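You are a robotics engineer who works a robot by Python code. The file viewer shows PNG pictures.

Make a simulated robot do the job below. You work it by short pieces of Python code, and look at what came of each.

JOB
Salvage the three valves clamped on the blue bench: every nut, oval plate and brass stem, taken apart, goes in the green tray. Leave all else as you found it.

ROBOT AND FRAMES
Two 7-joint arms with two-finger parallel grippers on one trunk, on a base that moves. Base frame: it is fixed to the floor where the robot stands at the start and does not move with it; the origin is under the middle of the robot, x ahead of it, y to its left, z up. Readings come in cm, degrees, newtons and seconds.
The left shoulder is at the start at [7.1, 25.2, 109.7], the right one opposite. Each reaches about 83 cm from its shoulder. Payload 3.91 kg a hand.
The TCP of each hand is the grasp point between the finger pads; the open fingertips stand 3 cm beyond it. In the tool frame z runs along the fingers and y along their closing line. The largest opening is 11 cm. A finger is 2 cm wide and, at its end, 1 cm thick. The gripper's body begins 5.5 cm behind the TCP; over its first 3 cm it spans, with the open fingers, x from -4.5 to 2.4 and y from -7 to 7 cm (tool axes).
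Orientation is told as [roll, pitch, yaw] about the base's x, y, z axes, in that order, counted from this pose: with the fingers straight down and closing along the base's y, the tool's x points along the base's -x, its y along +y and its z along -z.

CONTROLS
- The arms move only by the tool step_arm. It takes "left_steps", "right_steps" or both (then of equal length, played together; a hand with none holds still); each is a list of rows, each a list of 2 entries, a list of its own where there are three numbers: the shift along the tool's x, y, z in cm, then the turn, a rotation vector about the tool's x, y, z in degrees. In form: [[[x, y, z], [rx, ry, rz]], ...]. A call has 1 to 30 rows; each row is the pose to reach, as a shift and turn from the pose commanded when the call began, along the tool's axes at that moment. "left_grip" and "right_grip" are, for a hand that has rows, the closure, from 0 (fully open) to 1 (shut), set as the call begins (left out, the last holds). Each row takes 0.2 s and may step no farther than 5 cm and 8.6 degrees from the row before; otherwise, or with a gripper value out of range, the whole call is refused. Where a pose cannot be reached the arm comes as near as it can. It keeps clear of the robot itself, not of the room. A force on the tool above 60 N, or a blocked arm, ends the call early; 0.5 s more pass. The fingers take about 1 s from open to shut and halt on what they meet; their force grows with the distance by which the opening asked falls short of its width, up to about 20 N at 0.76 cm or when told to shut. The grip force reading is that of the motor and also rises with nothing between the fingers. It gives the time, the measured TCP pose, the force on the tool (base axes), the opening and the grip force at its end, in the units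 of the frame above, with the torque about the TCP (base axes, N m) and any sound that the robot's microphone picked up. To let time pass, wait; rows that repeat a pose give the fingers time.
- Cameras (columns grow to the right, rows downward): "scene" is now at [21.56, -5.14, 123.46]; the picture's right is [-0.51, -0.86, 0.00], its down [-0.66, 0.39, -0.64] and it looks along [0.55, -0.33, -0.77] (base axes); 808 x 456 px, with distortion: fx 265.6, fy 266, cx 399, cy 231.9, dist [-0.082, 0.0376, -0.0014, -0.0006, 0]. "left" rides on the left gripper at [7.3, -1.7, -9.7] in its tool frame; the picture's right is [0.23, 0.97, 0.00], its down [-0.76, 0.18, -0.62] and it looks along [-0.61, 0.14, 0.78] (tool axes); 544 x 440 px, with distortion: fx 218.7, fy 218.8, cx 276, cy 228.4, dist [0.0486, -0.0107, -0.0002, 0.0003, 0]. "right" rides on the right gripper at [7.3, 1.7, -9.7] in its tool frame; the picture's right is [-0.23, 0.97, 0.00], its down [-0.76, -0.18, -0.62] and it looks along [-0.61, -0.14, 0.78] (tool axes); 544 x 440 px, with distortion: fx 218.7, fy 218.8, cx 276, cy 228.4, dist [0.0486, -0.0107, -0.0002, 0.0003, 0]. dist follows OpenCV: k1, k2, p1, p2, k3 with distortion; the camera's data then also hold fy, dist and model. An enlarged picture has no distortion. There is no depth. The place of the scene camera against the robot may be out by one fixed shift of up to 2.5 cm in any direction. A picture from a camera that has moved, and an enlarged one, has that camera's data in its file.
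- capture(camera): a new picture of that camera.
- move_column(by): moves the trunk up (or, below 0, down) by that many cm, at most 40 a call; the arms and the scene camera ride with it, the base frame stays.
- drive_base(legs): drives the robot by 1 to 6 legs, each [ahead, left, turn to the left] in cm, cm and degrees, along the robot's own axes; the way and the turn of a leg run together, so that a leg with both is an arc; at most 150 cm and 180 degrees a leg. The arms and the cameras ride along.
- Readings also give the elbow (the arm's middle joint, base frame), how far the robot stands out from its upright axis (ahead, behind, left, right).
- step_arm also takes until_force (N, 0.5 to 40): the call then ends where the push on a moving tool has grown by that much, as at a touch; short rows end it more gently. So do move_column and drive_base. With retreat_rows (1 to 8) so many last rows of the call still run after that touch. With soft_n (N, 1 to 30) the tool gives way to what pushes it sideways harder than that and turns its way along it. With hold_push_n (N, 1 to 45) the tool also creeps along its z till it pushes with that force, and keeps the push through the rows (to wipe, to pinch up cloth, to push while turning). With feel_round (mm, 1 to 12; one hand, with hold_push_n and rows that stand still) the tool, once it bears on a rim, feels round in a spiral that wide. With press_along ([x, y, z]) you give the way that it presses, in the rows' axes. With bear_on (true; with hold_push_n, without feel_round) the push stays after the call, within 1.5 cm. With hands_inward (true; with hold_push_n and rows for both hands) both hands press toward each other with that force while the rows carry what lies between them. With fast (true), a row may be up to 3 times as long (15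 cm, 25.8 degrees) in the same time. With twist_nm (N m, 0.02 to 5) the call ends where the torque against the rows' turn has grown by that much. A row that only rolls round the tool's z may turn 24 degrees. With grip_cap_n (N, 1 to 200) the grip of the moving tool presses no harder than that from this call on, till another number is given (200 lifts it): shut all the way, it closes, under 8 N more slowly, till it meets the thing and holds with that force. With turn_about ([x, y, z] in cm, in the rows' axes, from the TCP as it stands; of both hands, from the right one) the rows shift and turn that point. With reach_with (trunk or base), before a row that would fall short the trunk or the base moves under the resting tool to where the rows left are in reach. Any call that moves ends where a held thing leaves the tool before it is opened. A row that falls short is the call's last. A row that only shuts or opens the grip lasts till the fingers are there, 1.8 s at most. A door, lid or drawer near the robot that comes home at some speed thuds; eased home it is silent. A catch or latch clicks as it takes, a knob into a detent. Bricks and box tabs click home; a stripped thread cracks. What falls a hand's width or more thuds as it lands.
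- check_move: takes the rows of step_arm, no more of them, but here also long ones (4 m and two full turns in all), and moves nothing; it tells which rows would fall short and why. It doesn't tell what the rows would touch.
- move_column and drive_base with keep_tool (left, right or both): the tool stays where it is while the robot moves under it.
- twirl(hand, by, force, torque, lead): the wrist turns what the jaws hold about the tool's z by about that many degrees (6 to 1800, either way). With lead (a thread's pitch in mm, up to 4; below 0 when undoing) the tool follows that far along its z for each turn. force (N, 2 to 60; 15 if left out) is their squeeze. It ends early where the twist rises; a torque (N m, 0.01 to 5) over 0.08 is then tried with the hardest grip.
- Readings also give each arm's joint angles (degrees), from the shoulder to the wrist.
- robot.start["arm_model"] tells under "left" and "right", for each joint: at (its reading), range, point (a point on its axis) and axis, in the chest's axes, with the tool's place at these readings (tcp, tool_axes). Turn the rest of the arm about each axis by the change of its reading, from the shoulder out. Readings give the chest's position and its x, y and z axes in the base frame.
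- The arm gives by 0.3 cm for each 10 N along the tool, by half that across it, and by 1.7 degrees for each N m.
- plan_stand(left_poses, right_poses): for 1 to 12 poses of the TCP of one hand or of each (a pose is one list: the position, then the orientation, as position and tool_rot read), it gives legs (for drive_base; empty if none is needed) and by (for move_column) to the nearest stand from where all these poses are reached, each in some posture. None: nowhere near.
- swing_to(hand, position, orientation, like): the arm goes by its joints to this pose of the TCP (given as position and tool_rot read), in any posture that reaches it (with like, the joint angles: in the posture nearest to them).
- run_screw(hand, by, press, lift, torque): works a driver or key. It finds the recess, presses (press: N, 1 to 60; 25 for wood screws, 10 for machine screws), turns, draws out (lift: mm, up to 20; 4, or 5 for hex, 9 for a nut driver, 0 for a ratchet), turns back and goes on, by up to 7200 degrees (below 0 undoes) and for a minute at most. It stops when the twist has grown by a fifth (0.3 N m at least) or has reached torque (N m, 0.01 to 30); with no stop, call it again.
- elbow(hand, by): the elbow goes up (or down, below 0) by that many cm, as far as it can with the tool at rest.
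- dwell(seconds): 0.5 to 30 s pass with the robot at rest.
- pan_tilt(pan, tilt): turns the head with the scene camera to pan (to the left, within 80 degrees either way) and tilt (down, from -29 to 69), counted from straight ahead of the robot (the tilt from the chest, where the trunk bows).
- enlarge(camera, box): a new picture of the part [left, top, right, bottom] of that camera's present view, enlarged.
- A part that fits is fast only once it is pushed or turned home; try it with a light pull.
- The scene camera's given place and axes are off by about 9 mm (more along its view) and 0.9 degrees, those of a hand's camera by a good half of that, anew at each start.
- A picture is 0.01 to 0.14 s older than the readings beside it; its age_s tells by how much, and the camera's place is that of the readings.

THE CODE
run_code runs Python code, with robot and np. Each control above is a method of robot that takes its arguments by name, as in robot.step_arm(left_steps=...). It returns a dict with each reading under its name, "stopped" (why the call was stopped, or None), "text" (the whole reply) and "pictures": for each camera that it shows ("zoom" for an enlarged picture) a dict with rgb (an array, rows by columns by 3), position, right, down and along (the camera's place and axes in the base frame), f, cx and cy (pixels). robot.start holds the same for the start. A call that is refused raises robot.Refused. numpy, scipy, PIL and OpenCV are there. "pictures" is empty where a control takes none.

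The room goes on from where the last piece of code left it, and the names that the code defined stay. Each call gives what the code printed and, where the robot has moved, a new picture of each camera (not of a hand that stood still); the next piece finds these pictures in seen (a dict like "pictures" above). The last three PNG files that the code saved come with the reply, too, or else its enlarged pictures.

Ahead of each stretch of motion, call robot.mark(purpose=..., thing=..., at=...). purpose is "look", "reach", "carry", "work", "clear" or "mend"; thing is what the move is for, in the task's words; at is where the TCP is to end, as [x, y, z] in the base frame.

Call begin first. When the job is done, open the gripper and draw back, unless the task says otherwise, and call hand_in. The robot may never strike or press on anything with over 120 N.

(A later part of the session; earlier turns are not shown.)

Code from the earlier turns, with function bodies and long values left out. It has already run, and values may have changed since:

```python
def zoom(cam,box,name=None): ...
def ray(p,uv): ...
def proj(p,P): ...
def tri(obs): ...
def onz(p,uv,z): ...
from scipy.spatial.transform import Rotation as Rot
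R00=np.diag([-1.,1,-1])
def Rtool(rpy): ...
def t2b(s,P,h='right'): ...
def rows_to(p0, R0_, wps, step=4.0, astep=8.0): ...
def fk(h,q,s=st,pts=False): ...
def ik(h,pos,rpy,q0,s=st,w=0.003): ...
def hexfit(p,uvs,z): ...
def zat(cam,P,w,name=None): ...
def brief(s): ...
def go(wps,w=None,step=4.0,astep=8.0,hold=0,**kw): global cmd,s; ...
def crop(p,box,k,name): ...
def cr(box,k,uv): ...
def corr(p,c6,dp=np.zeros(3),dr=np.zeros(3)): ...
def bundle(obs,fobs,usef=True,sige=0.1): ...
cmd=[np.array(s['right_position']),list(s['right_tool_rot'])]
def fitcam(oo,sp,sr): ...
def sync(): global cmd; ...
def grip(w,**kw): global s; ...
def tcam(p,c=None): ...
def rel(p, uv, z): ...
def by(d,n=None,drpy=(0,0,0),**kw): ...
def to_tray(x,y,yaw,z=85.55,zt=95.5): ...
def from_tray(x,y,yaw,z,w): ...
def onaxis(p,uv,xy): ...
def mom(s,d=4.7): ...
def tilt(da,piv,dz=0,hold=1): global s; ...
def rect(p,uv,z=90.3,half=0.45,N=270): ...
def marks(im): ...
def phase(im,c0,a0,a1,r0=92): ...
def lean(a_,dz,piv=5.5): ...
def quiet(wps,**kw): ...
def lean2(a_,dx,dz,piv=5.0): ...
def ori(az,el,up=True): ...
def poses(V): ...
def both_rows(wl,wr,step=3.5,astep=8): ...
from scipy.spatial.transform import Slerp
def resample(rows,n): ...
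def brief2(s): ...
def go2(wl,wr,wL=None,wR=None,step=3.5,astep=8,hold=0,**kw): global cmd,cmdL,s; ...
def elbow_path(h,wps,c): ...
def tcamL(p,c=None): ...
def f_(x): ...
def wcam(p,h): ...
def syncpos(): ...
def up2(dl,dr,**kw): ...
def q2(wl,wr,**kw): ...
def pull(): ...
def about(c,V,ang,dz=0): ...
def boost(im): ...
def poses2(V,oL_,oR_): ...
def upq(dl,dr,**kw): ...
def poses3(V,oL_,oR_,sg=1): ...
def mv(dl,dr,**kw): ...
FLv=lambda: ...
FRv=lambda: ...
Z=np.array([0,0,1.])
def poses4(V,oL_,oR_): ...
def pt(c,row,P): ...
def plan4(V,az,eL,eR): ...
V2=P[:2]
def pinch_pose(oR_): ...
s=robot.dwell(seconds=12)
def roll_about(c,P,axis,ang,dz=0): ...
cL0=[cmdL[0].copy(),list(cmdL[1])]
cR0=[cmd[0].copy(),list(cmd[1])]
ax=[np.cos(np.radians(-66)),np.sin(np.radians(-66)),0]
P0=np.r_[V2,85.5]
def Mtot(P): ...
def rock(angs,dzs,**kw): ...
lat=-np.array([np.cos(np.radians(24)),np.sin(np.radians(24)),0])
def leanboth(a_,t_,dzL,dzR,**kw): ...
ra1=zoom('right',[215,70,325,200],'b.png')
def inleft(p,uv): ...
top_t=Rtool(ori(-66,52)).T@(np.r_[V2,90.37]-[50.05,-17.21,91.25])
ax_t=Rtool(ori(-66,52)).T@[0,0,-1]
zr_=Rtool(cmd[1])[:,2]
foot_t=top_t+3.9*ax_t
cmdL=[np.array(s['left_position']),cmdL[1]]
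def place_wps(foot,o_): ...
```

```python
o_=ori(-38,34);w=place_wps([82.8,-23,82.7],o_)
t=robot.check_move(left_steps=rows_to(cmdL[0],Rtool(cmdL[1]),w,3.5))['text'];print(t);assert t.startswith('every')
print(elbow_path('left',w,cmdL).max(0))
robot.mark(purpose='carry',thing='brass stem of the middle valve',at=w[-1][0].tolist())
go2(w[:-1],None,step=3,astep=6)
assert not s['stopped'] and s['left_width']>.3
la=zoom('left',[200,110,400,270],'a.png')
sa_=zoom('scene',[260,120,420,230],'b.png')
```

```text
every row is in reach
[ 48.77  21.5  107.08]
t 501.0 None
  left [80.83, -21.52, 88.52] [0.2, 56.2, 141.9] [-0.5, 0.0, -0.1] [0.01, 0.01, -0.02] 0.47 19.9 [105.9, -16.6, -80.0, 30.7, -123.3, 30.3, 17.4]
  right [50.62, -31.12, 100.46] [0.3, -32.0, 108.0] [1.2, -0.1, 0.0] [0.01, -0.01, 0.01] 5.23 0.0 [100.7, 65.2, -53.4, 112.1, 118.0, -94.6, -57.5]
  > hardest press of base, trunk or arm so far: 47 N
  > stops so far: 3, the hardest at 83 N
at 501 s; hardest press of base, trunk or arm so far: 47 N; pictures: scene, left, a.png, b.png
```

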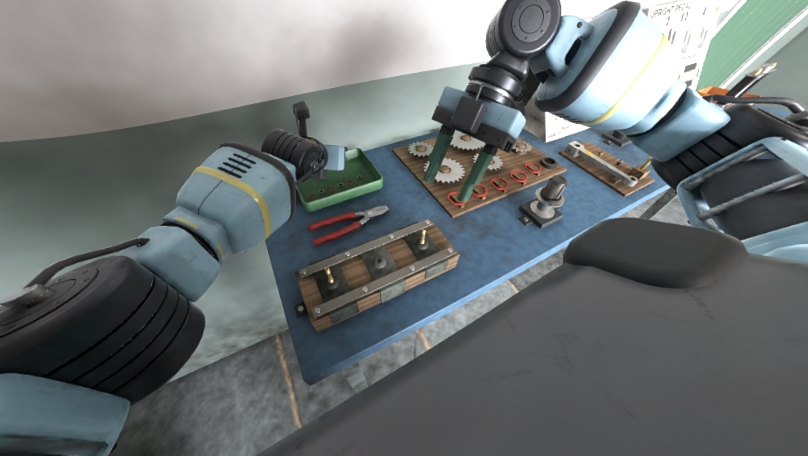

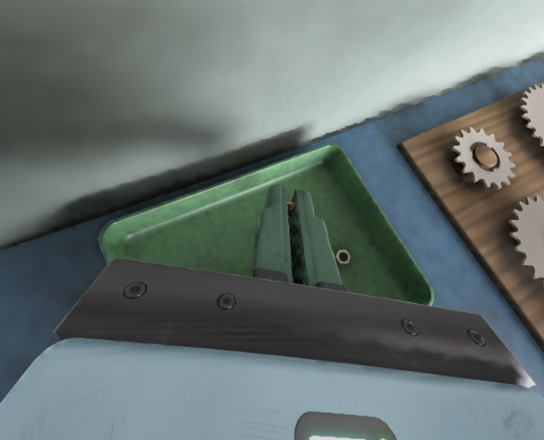

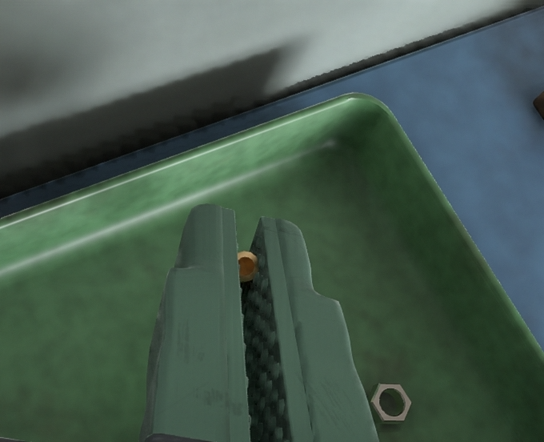

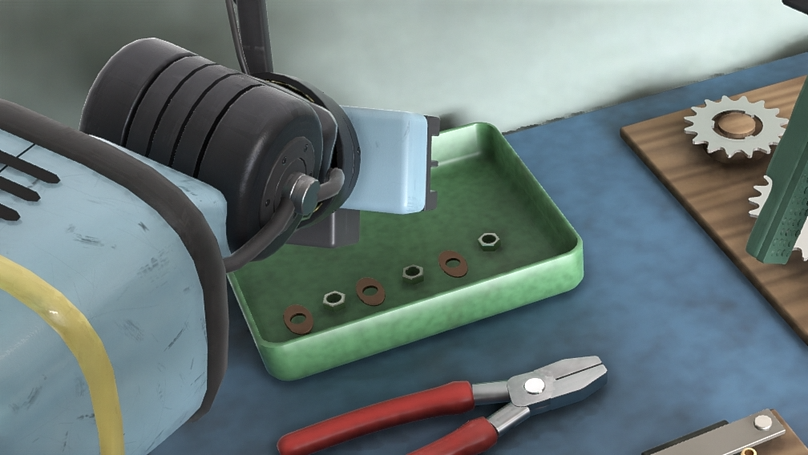

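```python
q2([(w[-1][0]+[0,0,-.3],o_)],None,step=.25,until_force=2.5)
robot.mark(purpose='clear',thing='brass stem of the middle valve',at=(cmdL[0]+[-1,1,6]).tolist())
q2([(cmdL[0],cmdL[1])],None,wL=2.4)
q2([(cmdL[0]+[-1,1,6],ori(-40,38))],None,step=2)
la=zoom('left',[200,130,400,290],'a.png')
cmd[0]=np.array(s['right_position'])
def plan5(V,az,sg):
    a=ori(az,52,True);b=ori(az+180,48,False);pl4,pr4,zl4,zr4=poses4(V,a,b);pl4=pl4+.6*Z;pr4=pr4+.6*Z
    ax_=[np.cos(np.radians(az)),np.sin(np.radians(az)),0];lat_=sg*np.cross(ax_,Z);P_=np.r_[V,85.5]
    l1=roll_about([pl4,a],P_,ax_,13*sg,1.2);r1=roll_about([pr4,b],P_,ax_,13*sg,1.2)
    wl=[(pl4+[0,1.5,7],a),(pl4,a),(pl4,a),(l1[0]+1.5*lat_,l1[1])]
    wr=[(cmd[0],cmd[1]),(pr4-9*zr4,b),(pr4,b),(r1[0]+1.5*lat_,r1[1])]
    a_=rows_to(cmdL[0],Rtool(cmdL[1]),wl,50,90);b_=rows_to(cmd[0],Rtool(cmd[1]),wr,50,90)
    q,e=ik('right',wr[-1][0],wr[-1][1],np.array(s['right_joint angles']),s=s);q2_,e=ik('left',wl[-1][0],wl[-1][1],np.array([110,10,-85,108,-115,60,20.]),s=s)
    print(V,az,sg,robot.check_move(left_steps=a_,right_steps=b_)['text'][:200]);print('    R',q.round(),fk('right',q,s,True)[2][[3,5]].ravel(),'L',q2_.round(),fk('left',q2_,s,True)[2][3])
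V3=V2+[-.28,-8.58];V1=V2+[.32,8.55]
for V in (V3,V1):
    for az in (-80,-66):
        for sg in (1,-1): plan5(V,az,sg)
```

```text
None L [80.74, -21.46, 86.75] [1.4, -0.8, 0.1] 0.47 R [50.62, -31.12, 100.45] [0.2, 1.0, 0.0] 5.23 []
None L [80.74, -21.47, 86.75] [-0.1, -1.0, -0.4] 2.42 R [50.62, -31.12, 100.45] [0.5, 0.5, -0.7] 5.23 []
None L [79.76, -20.37, 92.94] [-0.5, 1.0, -0.5] 2.42 R [50.62, -31.12, 100.44] [-0.8, -0.2, 0.3] 5.23 []
[ 50.22 -26.9 ] -80 1 every row is in reach
    R [ 86.  79. -58. 130. 114. -59. -64.] [ 23.4  -61.64 106.07  45.97 -40.63 107.43] L [ 112.   -5.  -89.  102. -127.   65.   28.] [ 47.98  15.05 104.78]
[ 50.22 -26.9 ] -80 -1 every row is in reach
    R [ 93.  57. -58. 103. 119. -87. -51.] [ 34.15 -55.94 101.87  58.89 -38.35 107.43] L [105.  -2. -78.  84. -97.  62.   6.] [ 47.64  16.85 101.6 ]
[ 50.22 -26.9 ] -66 1 every row is in reach
    R [ 86.  74. -55. 122. 120. -72. -78.] [ 25.69 -60.77 104.51  49.42 -41.25 107.43] L [ 111.  -10.  -89.  101. -133.   75.   44.] [ 47.32  12.19 104.72]
[ 50.22 -26.9 ] -66 -1 every row is in reach
    R [ 96.  51. -60.  98. 120. -97. -60.] [ 36.87 -53.66 101.47  61.41 -35.91 107.43] L [ 107.    0.  -81.   92. -109.   60.   30.] [ 47.91  18.05 102.18]
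[50.82 -9.77] -80 1 every row is in reach
    R [ 87.  45. -57. 132.  84. -67. -28.] [ 37.5  -51.19  97.25  46.57 -23.5  107.43] L [ 110.   25.  -87.  129. -125.   64.   24.] [ 46.35  32.52 104.16]
[50.82 -9.77] -80 -1 every row is in reach
    R [ 98.  34. -64. 102. 108. -78. -32.] [ 42.7  -45.99  99.87  59.49 -21.22 107.43] L [103.  26. -76. 107. -90.  63.   0.] [ 45.44  33.17 101.25]
[50.82 -9.77] -66 1 every row is in reach
    R [ 90.  45. -59. 125.  98. -70. -47.] [ 38.13 -51.11  98.31  50.02 -24.12 107.43] L [ 109.   20.  -87.  130. -133.   76.   41.] [ 47.18  29.41 103.32]
[50.82 -9.77] -66 -1 every row is in reach
    R [100.  29. -65.  94. 113. -87. -45.] [ 44.38 -43.08 100.23  62.01 -18.78 107.43] L [ 105.   29.  -79.  115. -102.   58.   23.] [ 45.07  34.7  102.39]
at 505 s; hardest press of base, trunk or arm so far: 47 N; pictures: scene, left, a.png
```

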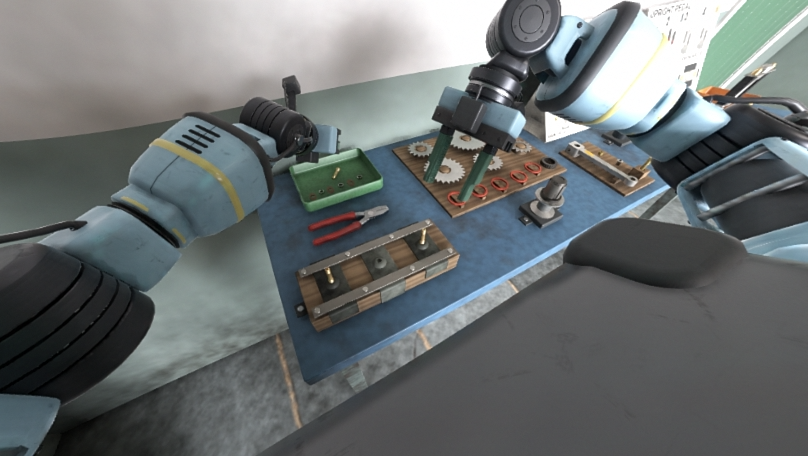

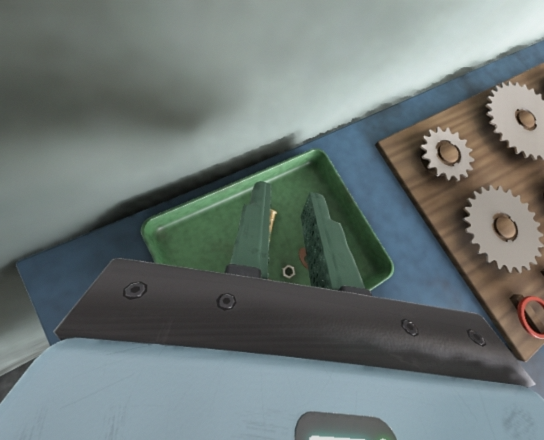

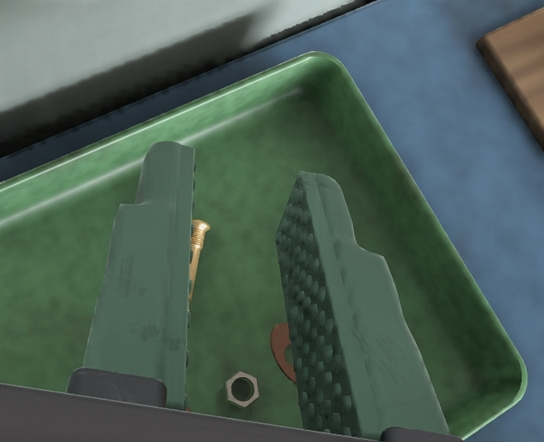

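```python
az5=-72;oL5=ori(az5,52,True);oR5=ori(az5+180,48,False)
pl4,pr4,zl4,zr4=poses4(V3,oL5,oR5)
cmdL[0]=np.array(s['left_position'])
wl=[([68,-20,97],ori(-55,45)),(pl4+[0,3,6],oL5),(pl4-3.2*zl4+.9*Z,oL5)];wr=[(pr4-9*zr4+[0,-1,0],oR5)]
robot.mark(purpose='reach',thing='brass stem of the right valve',at=(pl4+.5*Z).tolist())
go2(wl,wr,step=2.8,astep=6)
la=zoom('left',[225,120,345,217],'a.png')
ra=zoom('right',[200,40,340,200],'b.png')
sa_=zoom('scene',[280,140,400,215],'c.png')
```

```text
t 508.1 None
  left [49.22, -23.72, 93.19] [-0.7, 38.3, 107.6] [-0.2, -0.2, -0.2] [0.01, 0.01, 0.0] 2.42 0.0 [111.8, -0.2, -85.4, 101.3, -117.2, 63.1, 32.4]
  right [51.9, -33.49, 98.7] [0.2, -42.0, 108.1] [-0.5, -0.2, 0.1] [-0.01, 0.0, 0.0] 5.23 0.0 [94.3, 67.6, -52.0, 104.5, 124.5, -92.4, -68.7]
  > hardest press of base, trunk or arm so far: 47 N
  > stops so far: 3, the hardest at 83 N
at 508 s; hardest press of base, trunk or arm so far: 47 N; pictures: scene, right, left, a.png, b.png, c.png
```

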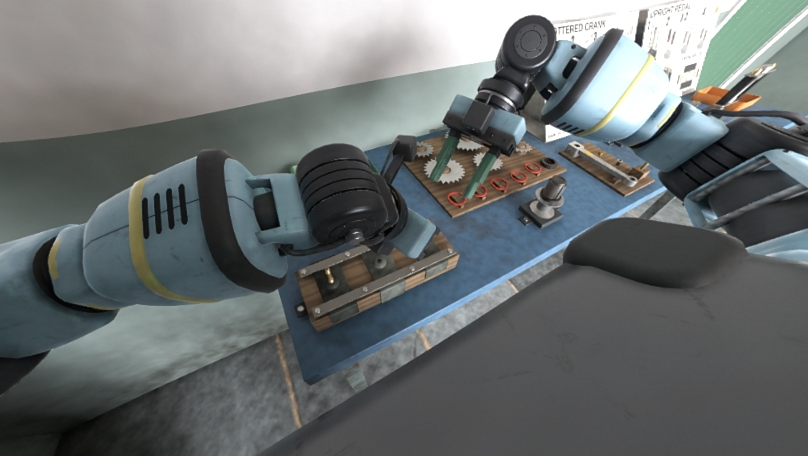

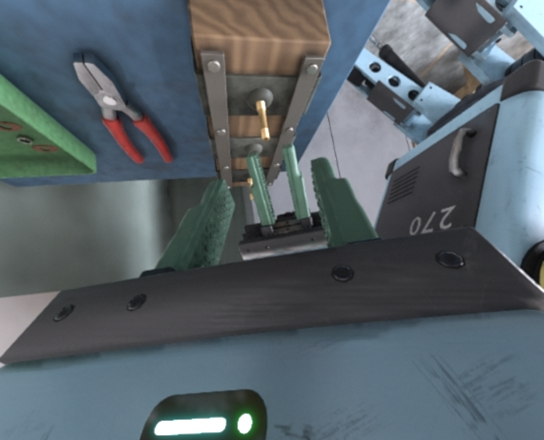

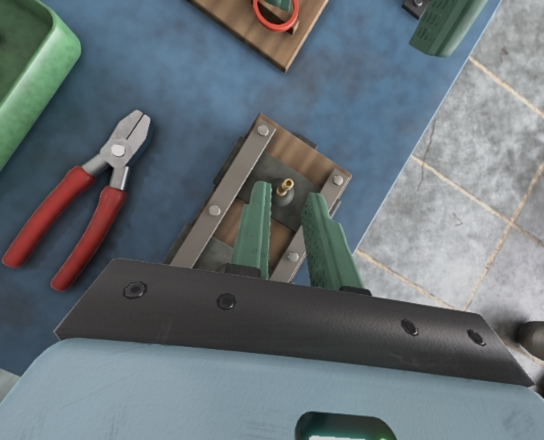

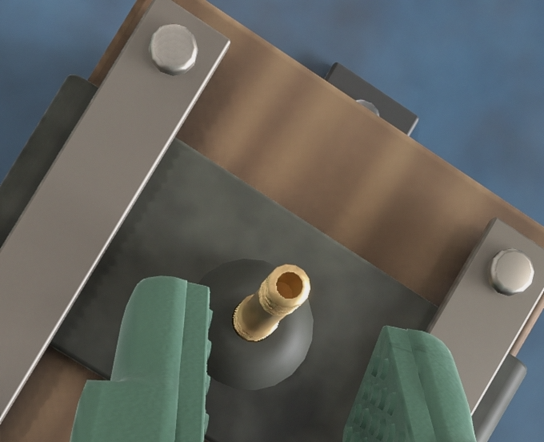

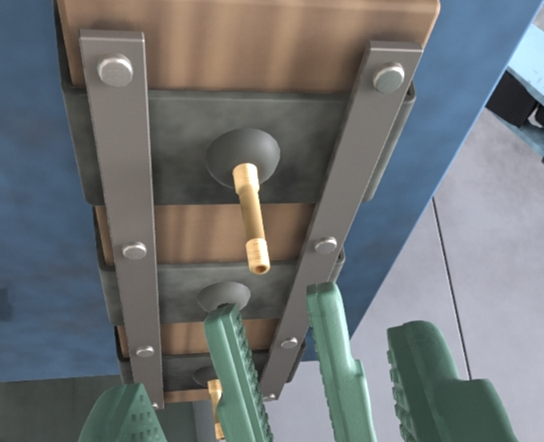

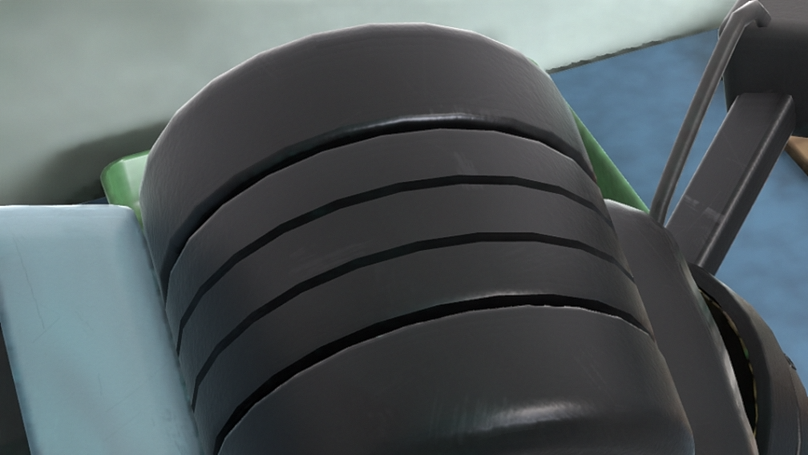

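```python
def take(V,oL_,oR_):
    global pl4,zr4
    pl4,pr4,zl4,zr4=poses4(V,oL_,oR_);pl4=pl4+.6*Z;pr4=pr4+.6*Z;syncpos()
    q2([(pl4,oL_)],[(pr4-5*zr4,oR_)],step=.8,wL=1.6,until_force=7)
    assert not s['stopped']
    q2([(pl4,oL_)],[(pr4-3.2*zr4,oR_)],wL=0,step=.6)
    assert .35<s['left_width']<.7
    pp_=pinch_pose(oR_);cmd[0]=np.array(s['right_position'])
    q2(None,[(pp_,oR_)],step=.6,until_force=6)
    assert not s['stopped']
    q2(None,[(pp_,oR_)],wR=0)
    assert s['right_width']>2.5
def pop(V,az,sg=1):
    global cL0,cR0,ax,P0,lat
    cL0=[cmdL[0].copy(),list(cmdL[1])];cR0=[cmd[0].copy(),list(cmd[1])]
    ax=sg*np.array([np.cos(np.radians(az)),np.sin(np.radians(az)),0]);lat=np.cross(ax,Z);P0=np.r_[V,85.5]
    for a_,t_,dl,dr in ((12,1.1,.65,.35),(13,1.3,1.15,.7),(13.5,1.45,1.3,.8),(14,1.6,1.45,.9)):
        leanboth(a_,t_,dl,dr,hold=1)
        if s['stopped'] or 'pop' in s['text'] or np.linalg.norm(FLv()+FRv())<10 or max(np.linalg.norm(FLv()),np.linalg.norm(FRv()))>45: break
P=onz(wcam(la,'left'),(289,284),90.3);print(P,tri([(wcam(la,'left'),(289,284)),(wcam(ra,'right'),(260,269))]))
V3=P[:2];take(V3,oL5,oR5)
robot.mark(purpose='work',thing='brass stem of the right valve',at=(pl4+[-2.4,-.8,1]).tolist())
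pop(V3,az5)
ra1=zoom('right',[200,60,330,200],'b.png');la=zoom('left',[270,185,320,235],'a.png')
```

```text
[ 50.22 -26.71  90.3 ] (array([ 50.21, -26.7 ,  90.34]), [0.009, 0.009])
None L [49.71, -25.51, 90.58] [-0.9, 0.0, 0.2] 1.56 R [51.26, -29.95, 96.51] [0.2, 0.4, 0.2] 5.23 []
None L [49.73, -25.51, 90.58] [0.8, 0.2, -0.4] 0.47 R [50.93, -28.85, 95.01] [0.3, -0.1, -0.7] 5.23 []
None L [49.73, -25.51, 90.58] [1.6, -0.2, 0.9] 0.47 R [50.19, -26.92, 92.85] [-0.5, 0.1, 0.4] 5.23 []
None L [49.72, -25.52, 90.58] [0.7, -2.2, 0.1] 0.44 R [50.18, -26.83, 92.72] [1.8, 2.4, -0.3] 3.22 []
None L [48.98, -25.76, 90.49] [19.2, 3.1, -8.3] 0.46 R [48.87, -27.3, 92.66] [28.2, 13.4, -7.3] 3.26 []
   M [-0.77  2.    0.03] 21.0 32.0
None L [47.23, -26.42, 91.35] [2.9, -0.4, -5.1] 0.43 R [47.15, -27.8, 93.5] [-2.7, 1.1, 5.0] 3.22 ['heard: pop']
   M [-0.01 -0.03 -0.04] 6.0 6.0
at 522 s; hardest press of base, trunk or arm so far: 47 N; pictures: scene, right, left, b.png, a.png
```

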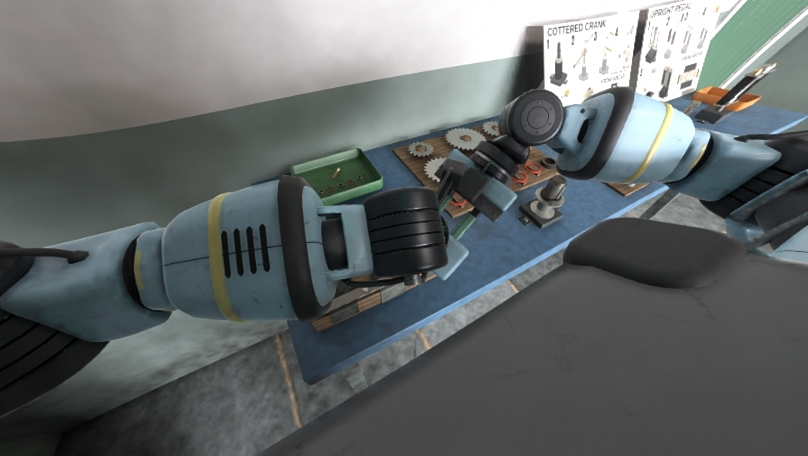

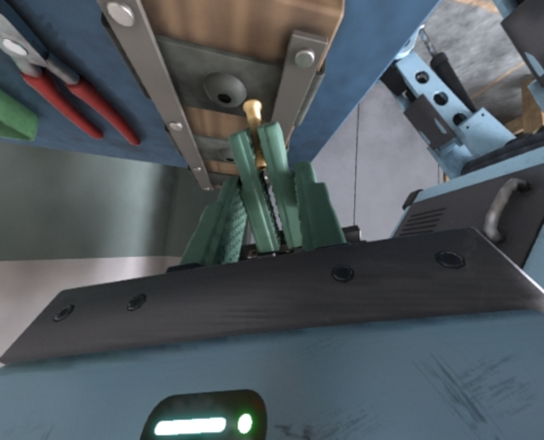

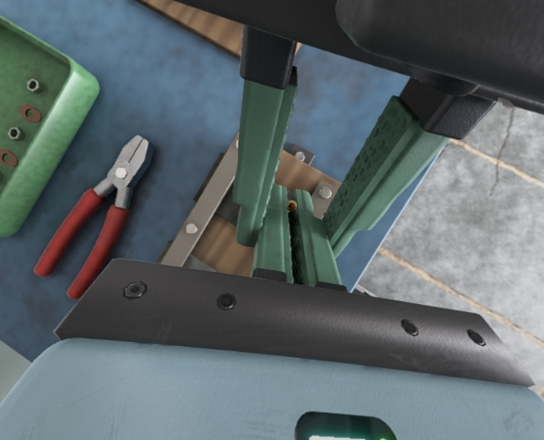

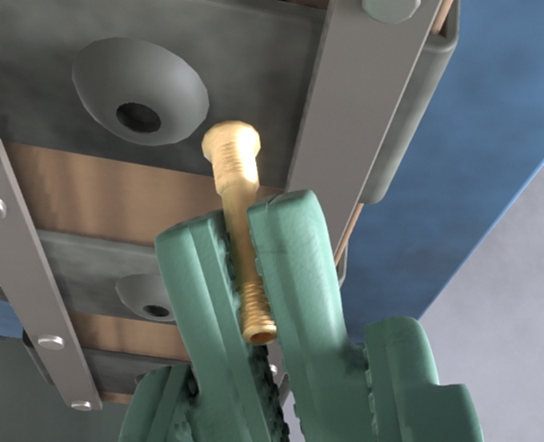

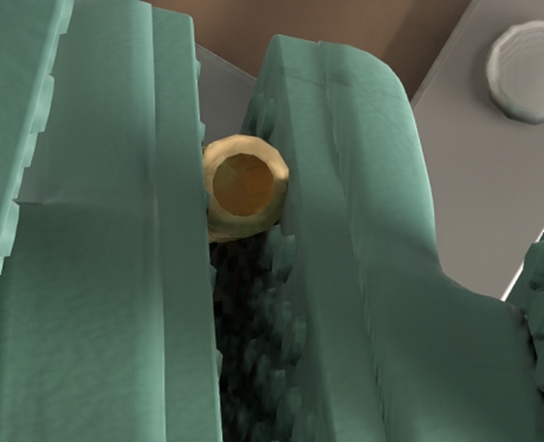

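```python
def unpinch(dest,o_):
    q2(None,[(cmd[0],cmd[1])],wR=5.2)
    zr_=Rtool(cmd[1])[:,2]
    q2(None,[(cmd[0]-3.5*zr_,cmd[1]),(dest,o_)],step=1.8,astep=5)
    assert not s['stopped'] and s['left_width']>.35
def lay(foot,az,name):
    cmdL[0]=np.array(s['left_position'])
    o_=ori(az,34);w=place_wps(foot,o_)
    t=robot.check_move(left_steps=rows_to(cmdL[0],Rtool(cmdL[1]),w,3.5))['text'];print(t,'corner',w[-1][0]+Rtool(o_)@[-4.5,0,-5.5]);assert t.startswith('every')
    assert elbow_path('left',w,cmdL)[:,1].max()<41
    robot.mark(purpose='carry',thing=name,at=w[-1][0].tolist())
    q2(w[:-1],None,step=3,astep=6)
    assert not s['stopped'] and s['left_width']>.3
    q2(w[-1:],None,step=.3,until_force=2.5)
    robot.mark(purpose='clear',thing=name,at=(cmdL[0]+[-1,1,6]).tolist())
    q2([(cmdL[0],cmdL[1])],None,wL=2.4)
    q2([(cmdL[0]+[-1,1,6],ori(az-2,38))],None,step=2)
top_t=Rtool(oL5).T@(np.r_[V3,90.3]-[49.72,-25.52,90.7]);foot_t=top_t+3.9*ax_t
print(proj(wcam(ra1,'right'),t2b(s,[top_t,foot_t],'left')).ravel())
robot.mark(purpose='clear',thing='brass stem of the right valve',at=[50,-35.5,100.5])
unpinch([50,-35.5,100.5],ori(108,52,False))
lay([83,-19.5,82.6],-38,'brass stem of the right valve')
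sa_=zoom('scene',[280,140,400,215],'c.png');print(s['right_elbow'],s['right_joint angles'])
```

```text
[252.31 330.46 221.38 127.54]
None L [47.04, -26.37, 91.62] [0.2, 0.4, -0.2] 0.47 R [47.33, -27.83, 93.34] [0.6, 0.0, -0.2] 5.2 []
None L [47.08, -26.36, 91.58] [0.4, -0.1, -0.1] 0.47 R [49.95, -35.54, 100.73] [0.1, -0.1, 0.2] 5.2 []
every row is in reach corner [ 75.35 -13.66  85.64]
None L [81.1, -18.02, 87.92] [0.2, -0.7, -0.1] 0.47 R [49.93, -35.55, 100.74] [0.3, -0.6, 0.0] 5.2 []
None L [81.02, -18.04, 86.46] [0.3, -0.3, -0.8] 0.47 R [49.93, -35.56, 100.73] [-0.4, 0.1, -0.4] 5.2 []
None L [81.02, -18.03, 86.45] [0.1, 0.1, 0.5] 2.39 R [49.93, -35.55, 100.73] [-0.1, -1.2, 0.0] 5.2 []
None L [79.92, -16.97, 92.45] [0.2, -0.9, -0.3] 2.39 R [49.93, -35.54, 100.73] [-0.7, -0.4, 0.2] 5.2 []
[27.3, -60.17, 105.62] [94.4, 71.4, -48.0, 108.2, 124.1, -96.0, -66.4]
at 532 s; hardest press of base, trunk or arm so far: 47 N; pictures: scene, right, left, c.png
```

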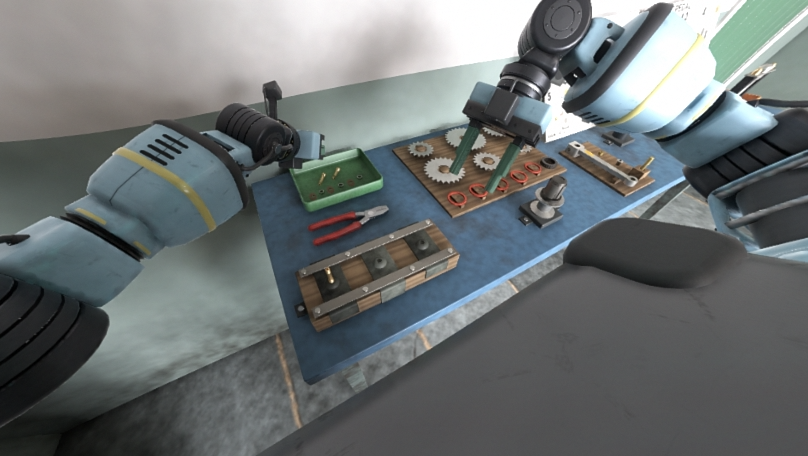

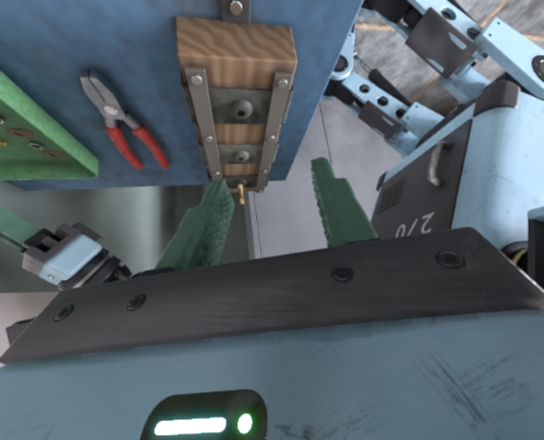

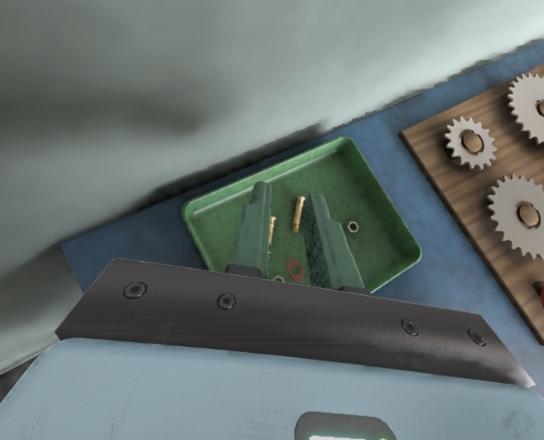

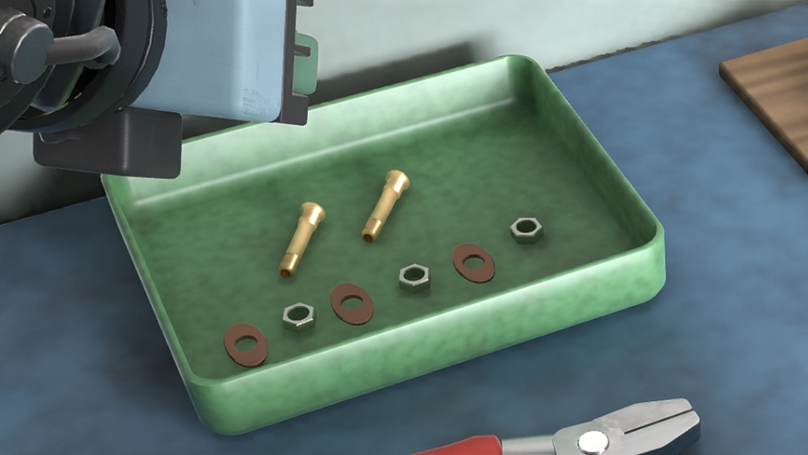

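```python
V1=np.array([50.82,-9.68]);pl4,pr4,zl4,zr4=poses4(V1,oL5,oR5);syncpos()
wl=[([68,-13,97],ori(-55,45)),(pl4+[0,2.5,6],oL5),(pl4-3.2*zl4+.9*Z,oL5)];wr=[(pr4-9*zr4+[0,-1,0],oR5)]
print('left elbow max y',elbow_path('left',wl,cmdL)[:,1].max())
hub=np.array([45.5,-55.2,93.6])
E=elbow_path('right',wr+[(pr4+.6*Z,oR5)],cmd);print(np.c_[E,np.linalg.norm(E-hub,axis=1)][::2])
for q in ([91.6,54.7,-59.7,119.5,106.1,-71.7,-42.3],[95.2,62.0,-53.5,114.9,117.8,-80.2,-49.4],[87.2,59.8,-55.5,124.9,108.7,-69.8,-61.8]): print(fk('right',q,s,True)[2][3])
```

```text
left elbow max y 35.69341449332132
[[ 28.59 -59.54 105.47  21.11]
 [ 30.89 -58.28 104.56  18.52]
 [ 33.26 -56.7  103.7   15.93]
 [ 35.63 -54.8  102.92  13.58]
 [ 37.91 -52.61 102.24  11.79]
 [ 39.3  -50.84 101.3   10.8 ]
 [ 39.95 -49.52  99.96  10.18]
 [ 40.57 -47.99  98.59  10.06]]
[ 34.71 -54.88 100.82]
[ 32.08 -57.46 103.82]
[ 32.   -56.73 100.84]
at 532 s; hardest press of base, trunk or arm so far: 47 N; pictures: none, as the robot has not moved
```

```python
robot.mark(purpose='reach',thing='brass stem of the left valve',at=(pl4+.6*Z).tolist())
s=robot.elbow(hand='right',by=8);print(s['stopped'],s['right_elbow'],s['right_joint angles'])
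E=elbow_path('right',wr+[(pr4+.6*Z,oR5)],cmd);print(np.linalg.norm(E-hub,axis=1).min())
a_,b_=both_rows(wl,wr);t=robot.check_move(left_steps=a_,right_steps=b_)['text'];print(t);assert t.startswith('every')
syncpos()
go2(wl,[(pr4-9*zr4+[0,-2.5,0],oR5)],step=2.8,astep=6)
print(s['right_elbow'],s['left_elbow'])
la=zoom('left',[225,120,345,217],'a.png')
ra=zoom('right',[200,40,340,200],'b.png')
```

```text
None [25.8, -60.68, 113.62] [146.2, 74.5, -109.7, 108.2, 134.8, -83.6, -76.6]
22.68807158180418
every row is in reach
t 537.3 None
  left [49.73, -6.34, 93.5] [-0.5, 38.4, 107.8] [0.2, -0.3, -0.1] [0.0, 0.02, 0.02] 2.39 0.0 [111.4, 30.7, -83.0, 125.5, -110.6, 61.2, 25.4]
  right [52.68, -17.92, 98.65] [0.0, -41.8, 108.3] [-0.9, 0.1, 0.2] [-0.02, 0.01, -0.03] 5.2 0.1 [140.6, 51.4, -110.0, 110.2, 138.4, -59.8, -65.5]
  > hardest press of base, trunk or arm so far: 47 N
  > stops so far: 3, the hardest at 83 N
[37.3, -53.52, 116.53] [45.51, 35.42, 105.16]
at 537 s; hardest press of base, trunk or arm so far: 47 N; pictures: scene, right, left, a.png, b.png
```

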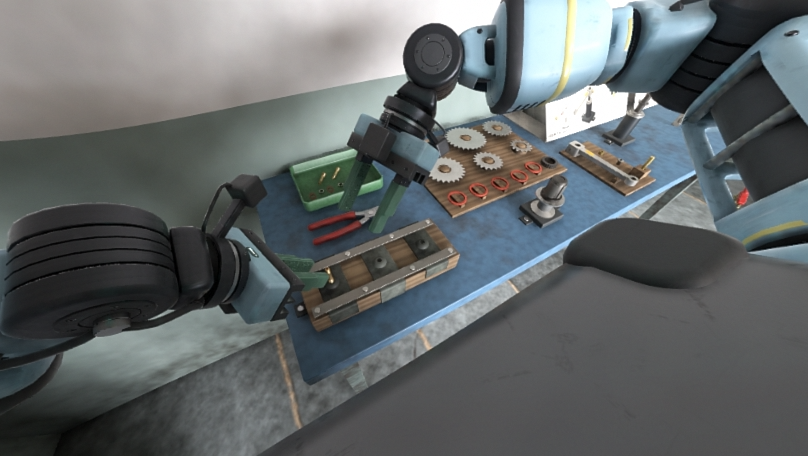

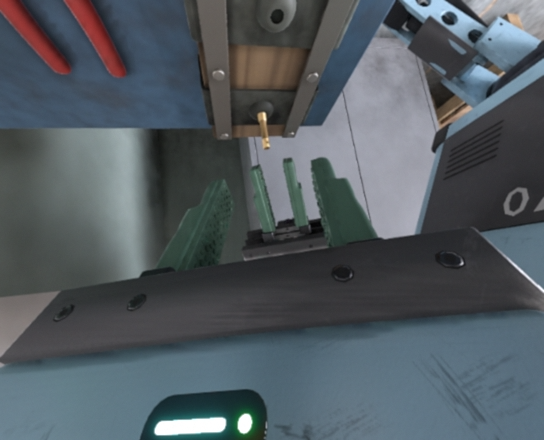

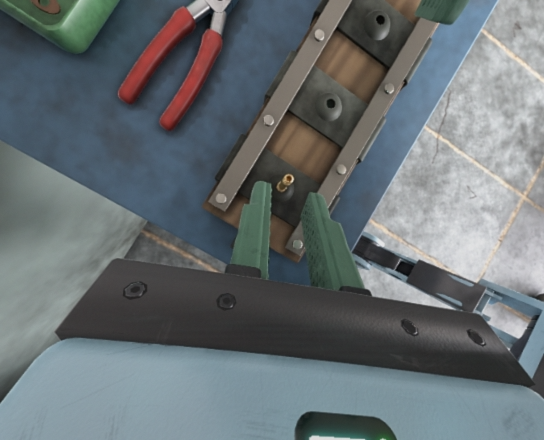

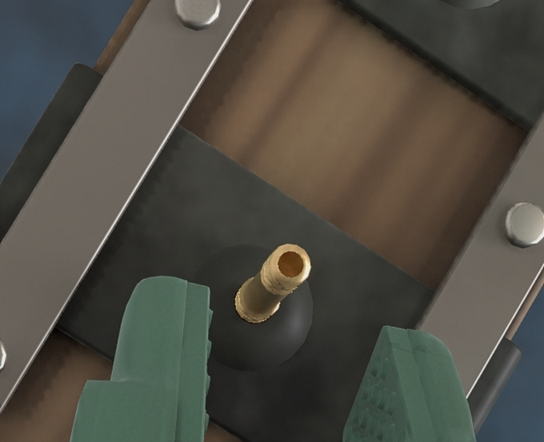

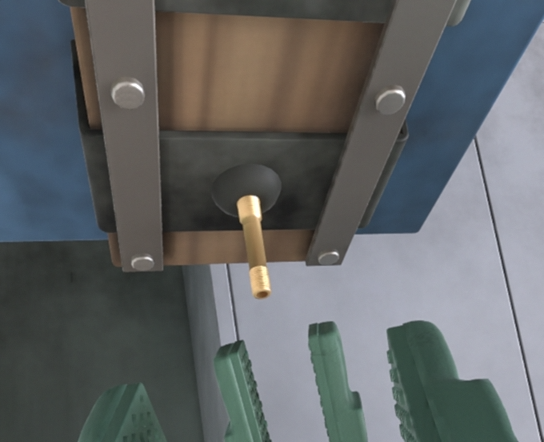

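```python
P=onz(wcam(la,'left'),(291,264),90.3);print(P,tri([(wcam(la,'left'),(291,264)),(wcam(ra,'right'),(262,294))]))
V1=P[:2];take(V1,oL5,oR5);print(s['right_elbow']);gL=np.array(s['left_position'])
ax_=np.array([np.cos(np.radians(az5)),np.sin(np.radians(az5)),0]);lat_=np.cross(ax_,Z)
l1=roll_about(cmdL,np.r_[V1,85.5],ax_,14,1.4);r1=roll_about(cmd,np.r_[V1,85.5],ax_,14,1.4)
a_,b_=both_rows([(l1[0]+1.6*lat_,l1[1])],[(r1[0]+1.6*lat_,r1[1])],astep=4)
t=robot.check_move(left_steps=a_,right_steps=b_)['text'];print(t);assert t.startswith('every')
robot.mark(purpose='work',thing='brass stem of the left valve',at=(pl4+[-2.4,-.8,1]).tolist())
pop(V1,az5)
ra1=zoom('right',[200,60,330,200],'b.png');la=zoom('left',[270,185,320,235],'a.png')
```

```text
[50.82 -9.7  90.3 ] (array([50.82, -9.71, 90.3 ]), [0.009, 0.009])
None L [50.41, -8.69, 90.47] [-0.1, -0.1, 0.3] 1.55 R [51.81, -12.92, 96.39] [0.4, 1.0, -0.3] 5.2 []
None L [50.36, -8.51, 90.49] [3.2, 0.6, 0.7] 0.46 R [51.34, -11.99, 95.12] [-0.3, 0.4, -0.4] 5.2 []
None L [50.36, -8.51, 90.49] [2.3, 1.1, 0.9] 0.46 R [50.82, -9.83, 92.43] [0.2, -0.1, -0.6] 5.2 []
None L [50.37, -8.5, 90.49] [2.8, 1.3, 0.4] 0.45 R [50.79, -9.85, 92.41] [-2.0, -1.8, -4.1] 3.22 []
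[41.99, -48.11, 115.31]
every row is in reach
None L [48.23, -9.42, 91.01] [2.5, -0.2, -4.2] 0.45 R [48.19, -10.67, 92.8] [-3.2, -1.3, 4.0] 3.22 ['heard: pop']
   M [ 0.07 -0.04 -0.03] 5.0 5.0
at 552 s; hardest press of base, trunk or arm so far: 47 N; pictures: scene, right, left, b.png, a.png
```

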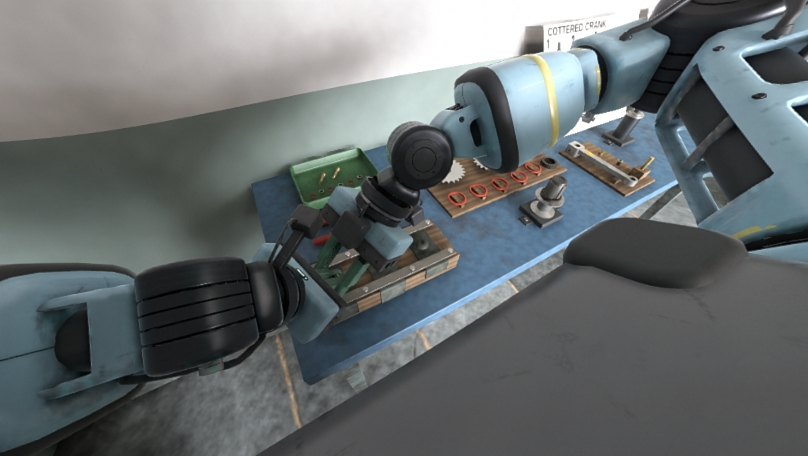

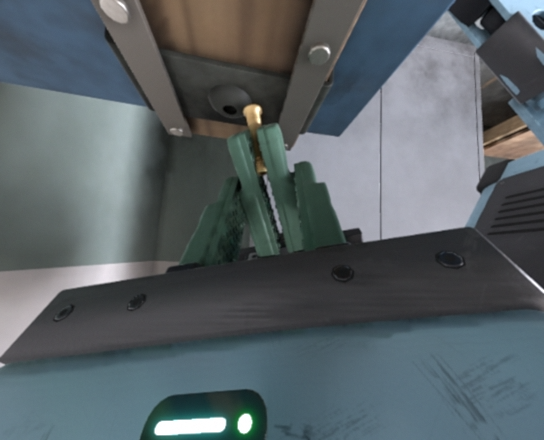

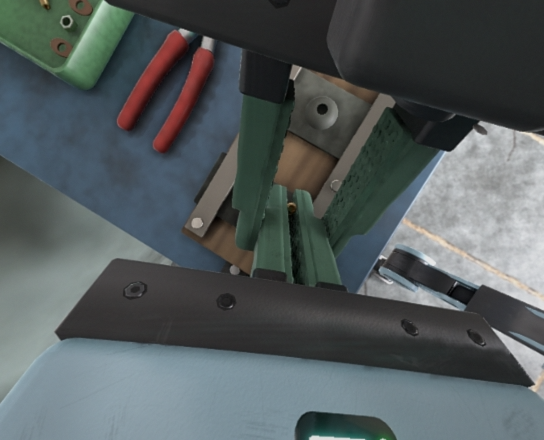

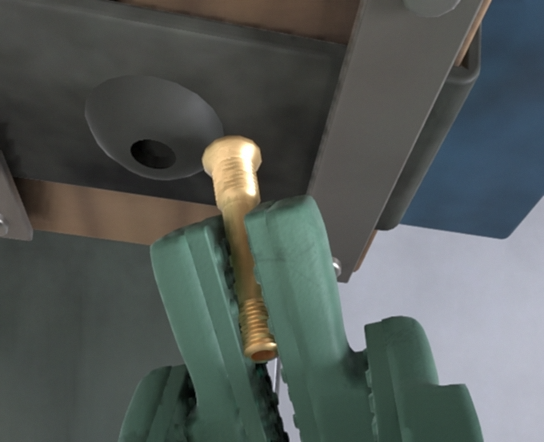

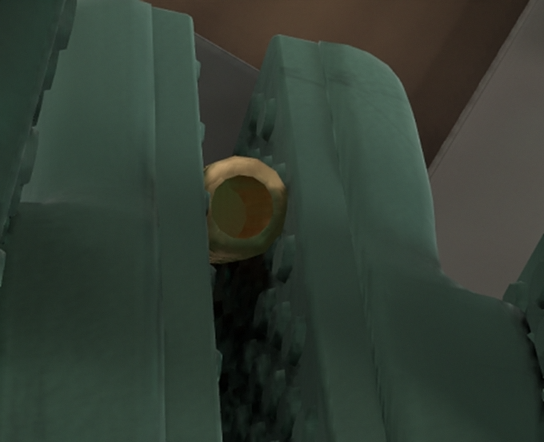

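```python
robot.mark(purpose='clear',thing='brass stem of the left valve',at=[48,-26,105])
unpinch([48,-26,105],ori(108,60,False))
lay([83,-16,82.6],-30,'brass stem of the left valve')
la=zoom('left',[180,130,400,300],'a.png')
sa_=zoom('scene',[280,140,400,215],'c.png')
```

```text
None L [48.19, -9.32, 91.14] [0.3, 0.4, -0.8] 0.45 R [48.27, -10.57, 92.94] [1.0, -0.2, -0.2] 5.2 []
None L [48.2, -9.31, 91.13] [-0.4, 1.2, -0.7] 0.45 R [48.35, -25.87, 105.05] [-0.1, -0.7, 0.6] 5.2 []
every row is in reach corner [ 74.61 -11.28  85.64]
None L [80.86, -14.76, 87.95] [-0.5, 0.3, -0.7] 0.45 R [48.32, -25.83, 105.07] [-0.3, -0.2, -0.9] 5.2 []
None L [80.84, -14.89, 86.59] [0.6, 0.0, 0.3] 0.45 R [48.32, -25.83, 105.07] [0.0, 0.3, 0.2] 5.2 []
None L [80.84, -14.89, 86.58] [0.4, -0.1, -1.1] 2.38 R [48.32, -25.83, 105.07] [0.0, -0.4, 0.8] 5.2 []
None L [79.74, -13.91, 92.48] [-0.4, 0.4, 0.7] 2.38 R [48.32, -25.84, 105.06] [-0.2, 1.2, 0.1] 5.2 []
at 563 s; hardest press of base, trunk or arm so far: 47 N; pictures: scene, right, left, a.png, c.png
```

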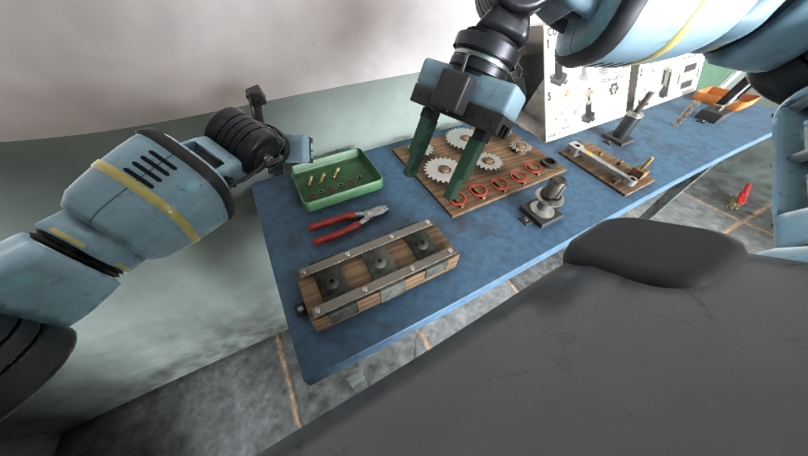

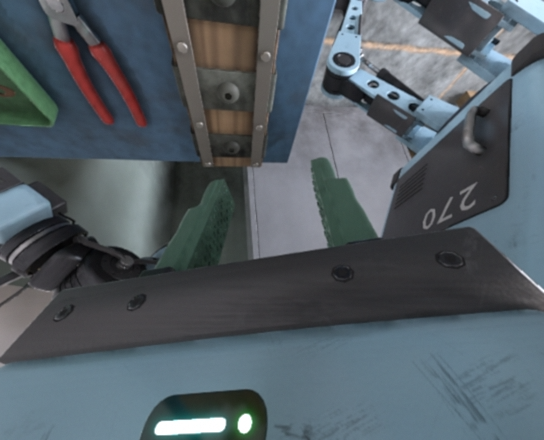

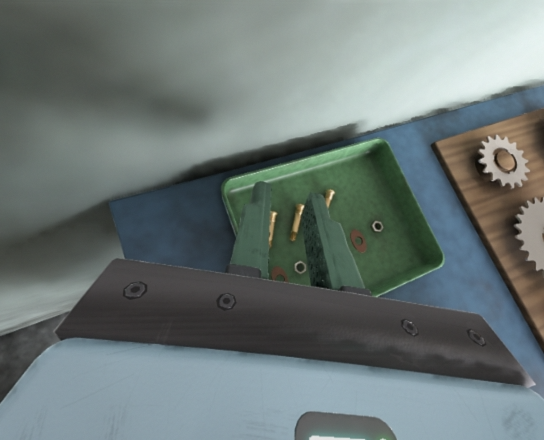

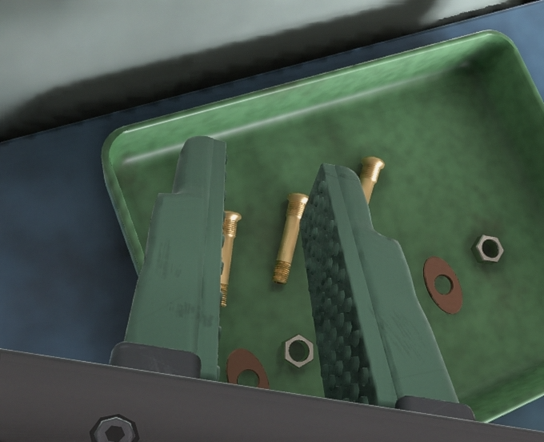

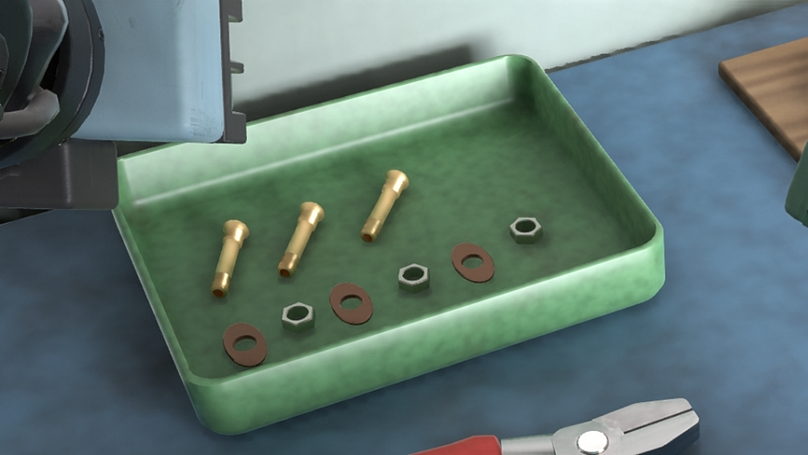

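```python
syncpos()
wl=[([68,-5,104],ori(-32,48))];print(elbow_path('left',wl,cmdL)[:,1].max());assert elbow_path('left',wl,cmdL)[:,1].max()<40
robot.mark(purpose='clear',thing='green tray',at=[68,-5,104])
go2(wl,[([47,-28,106.5],cmd[1])],wL=11,wR=11,step=3)
za=zoom('scene',[270,130,490,340],'a.png')
zb=zoom('right',[220,20,460,250],'b.png')
zc=zoom('scene',[380,60,780,285],'c.png')
```

```text
29.602528170761584
t 565.1 None
  left [67.91, -4.78, 103.77] [0.0, 42.3, 148.2] [0.3, -0.9, -0.8] [0.03, 0.03, 0.0] 11.01 0.1 [117.4, 20.4, -72.6, 97.9, -119.8, 76.0, 44.6]
  right [46.86, -27.99, 106.48] [-0.1, -30.1, 108.2] [-0.2, -0.3, 1.1] [-0.02, 0.02, 0.0] 10.93 0.1 [148.6, 67.4, -98.9, 118.6, 132.7, -83.0, -55.6]
  > hardest press of base, trunk or arm so far: 47 N
  > stops so far: 3, the hardest at 83 N
at 565 s; hardest press of base, trunk or arm so far: 47 N; pictures: scene, right, left, a.png, b.png, c.png
```

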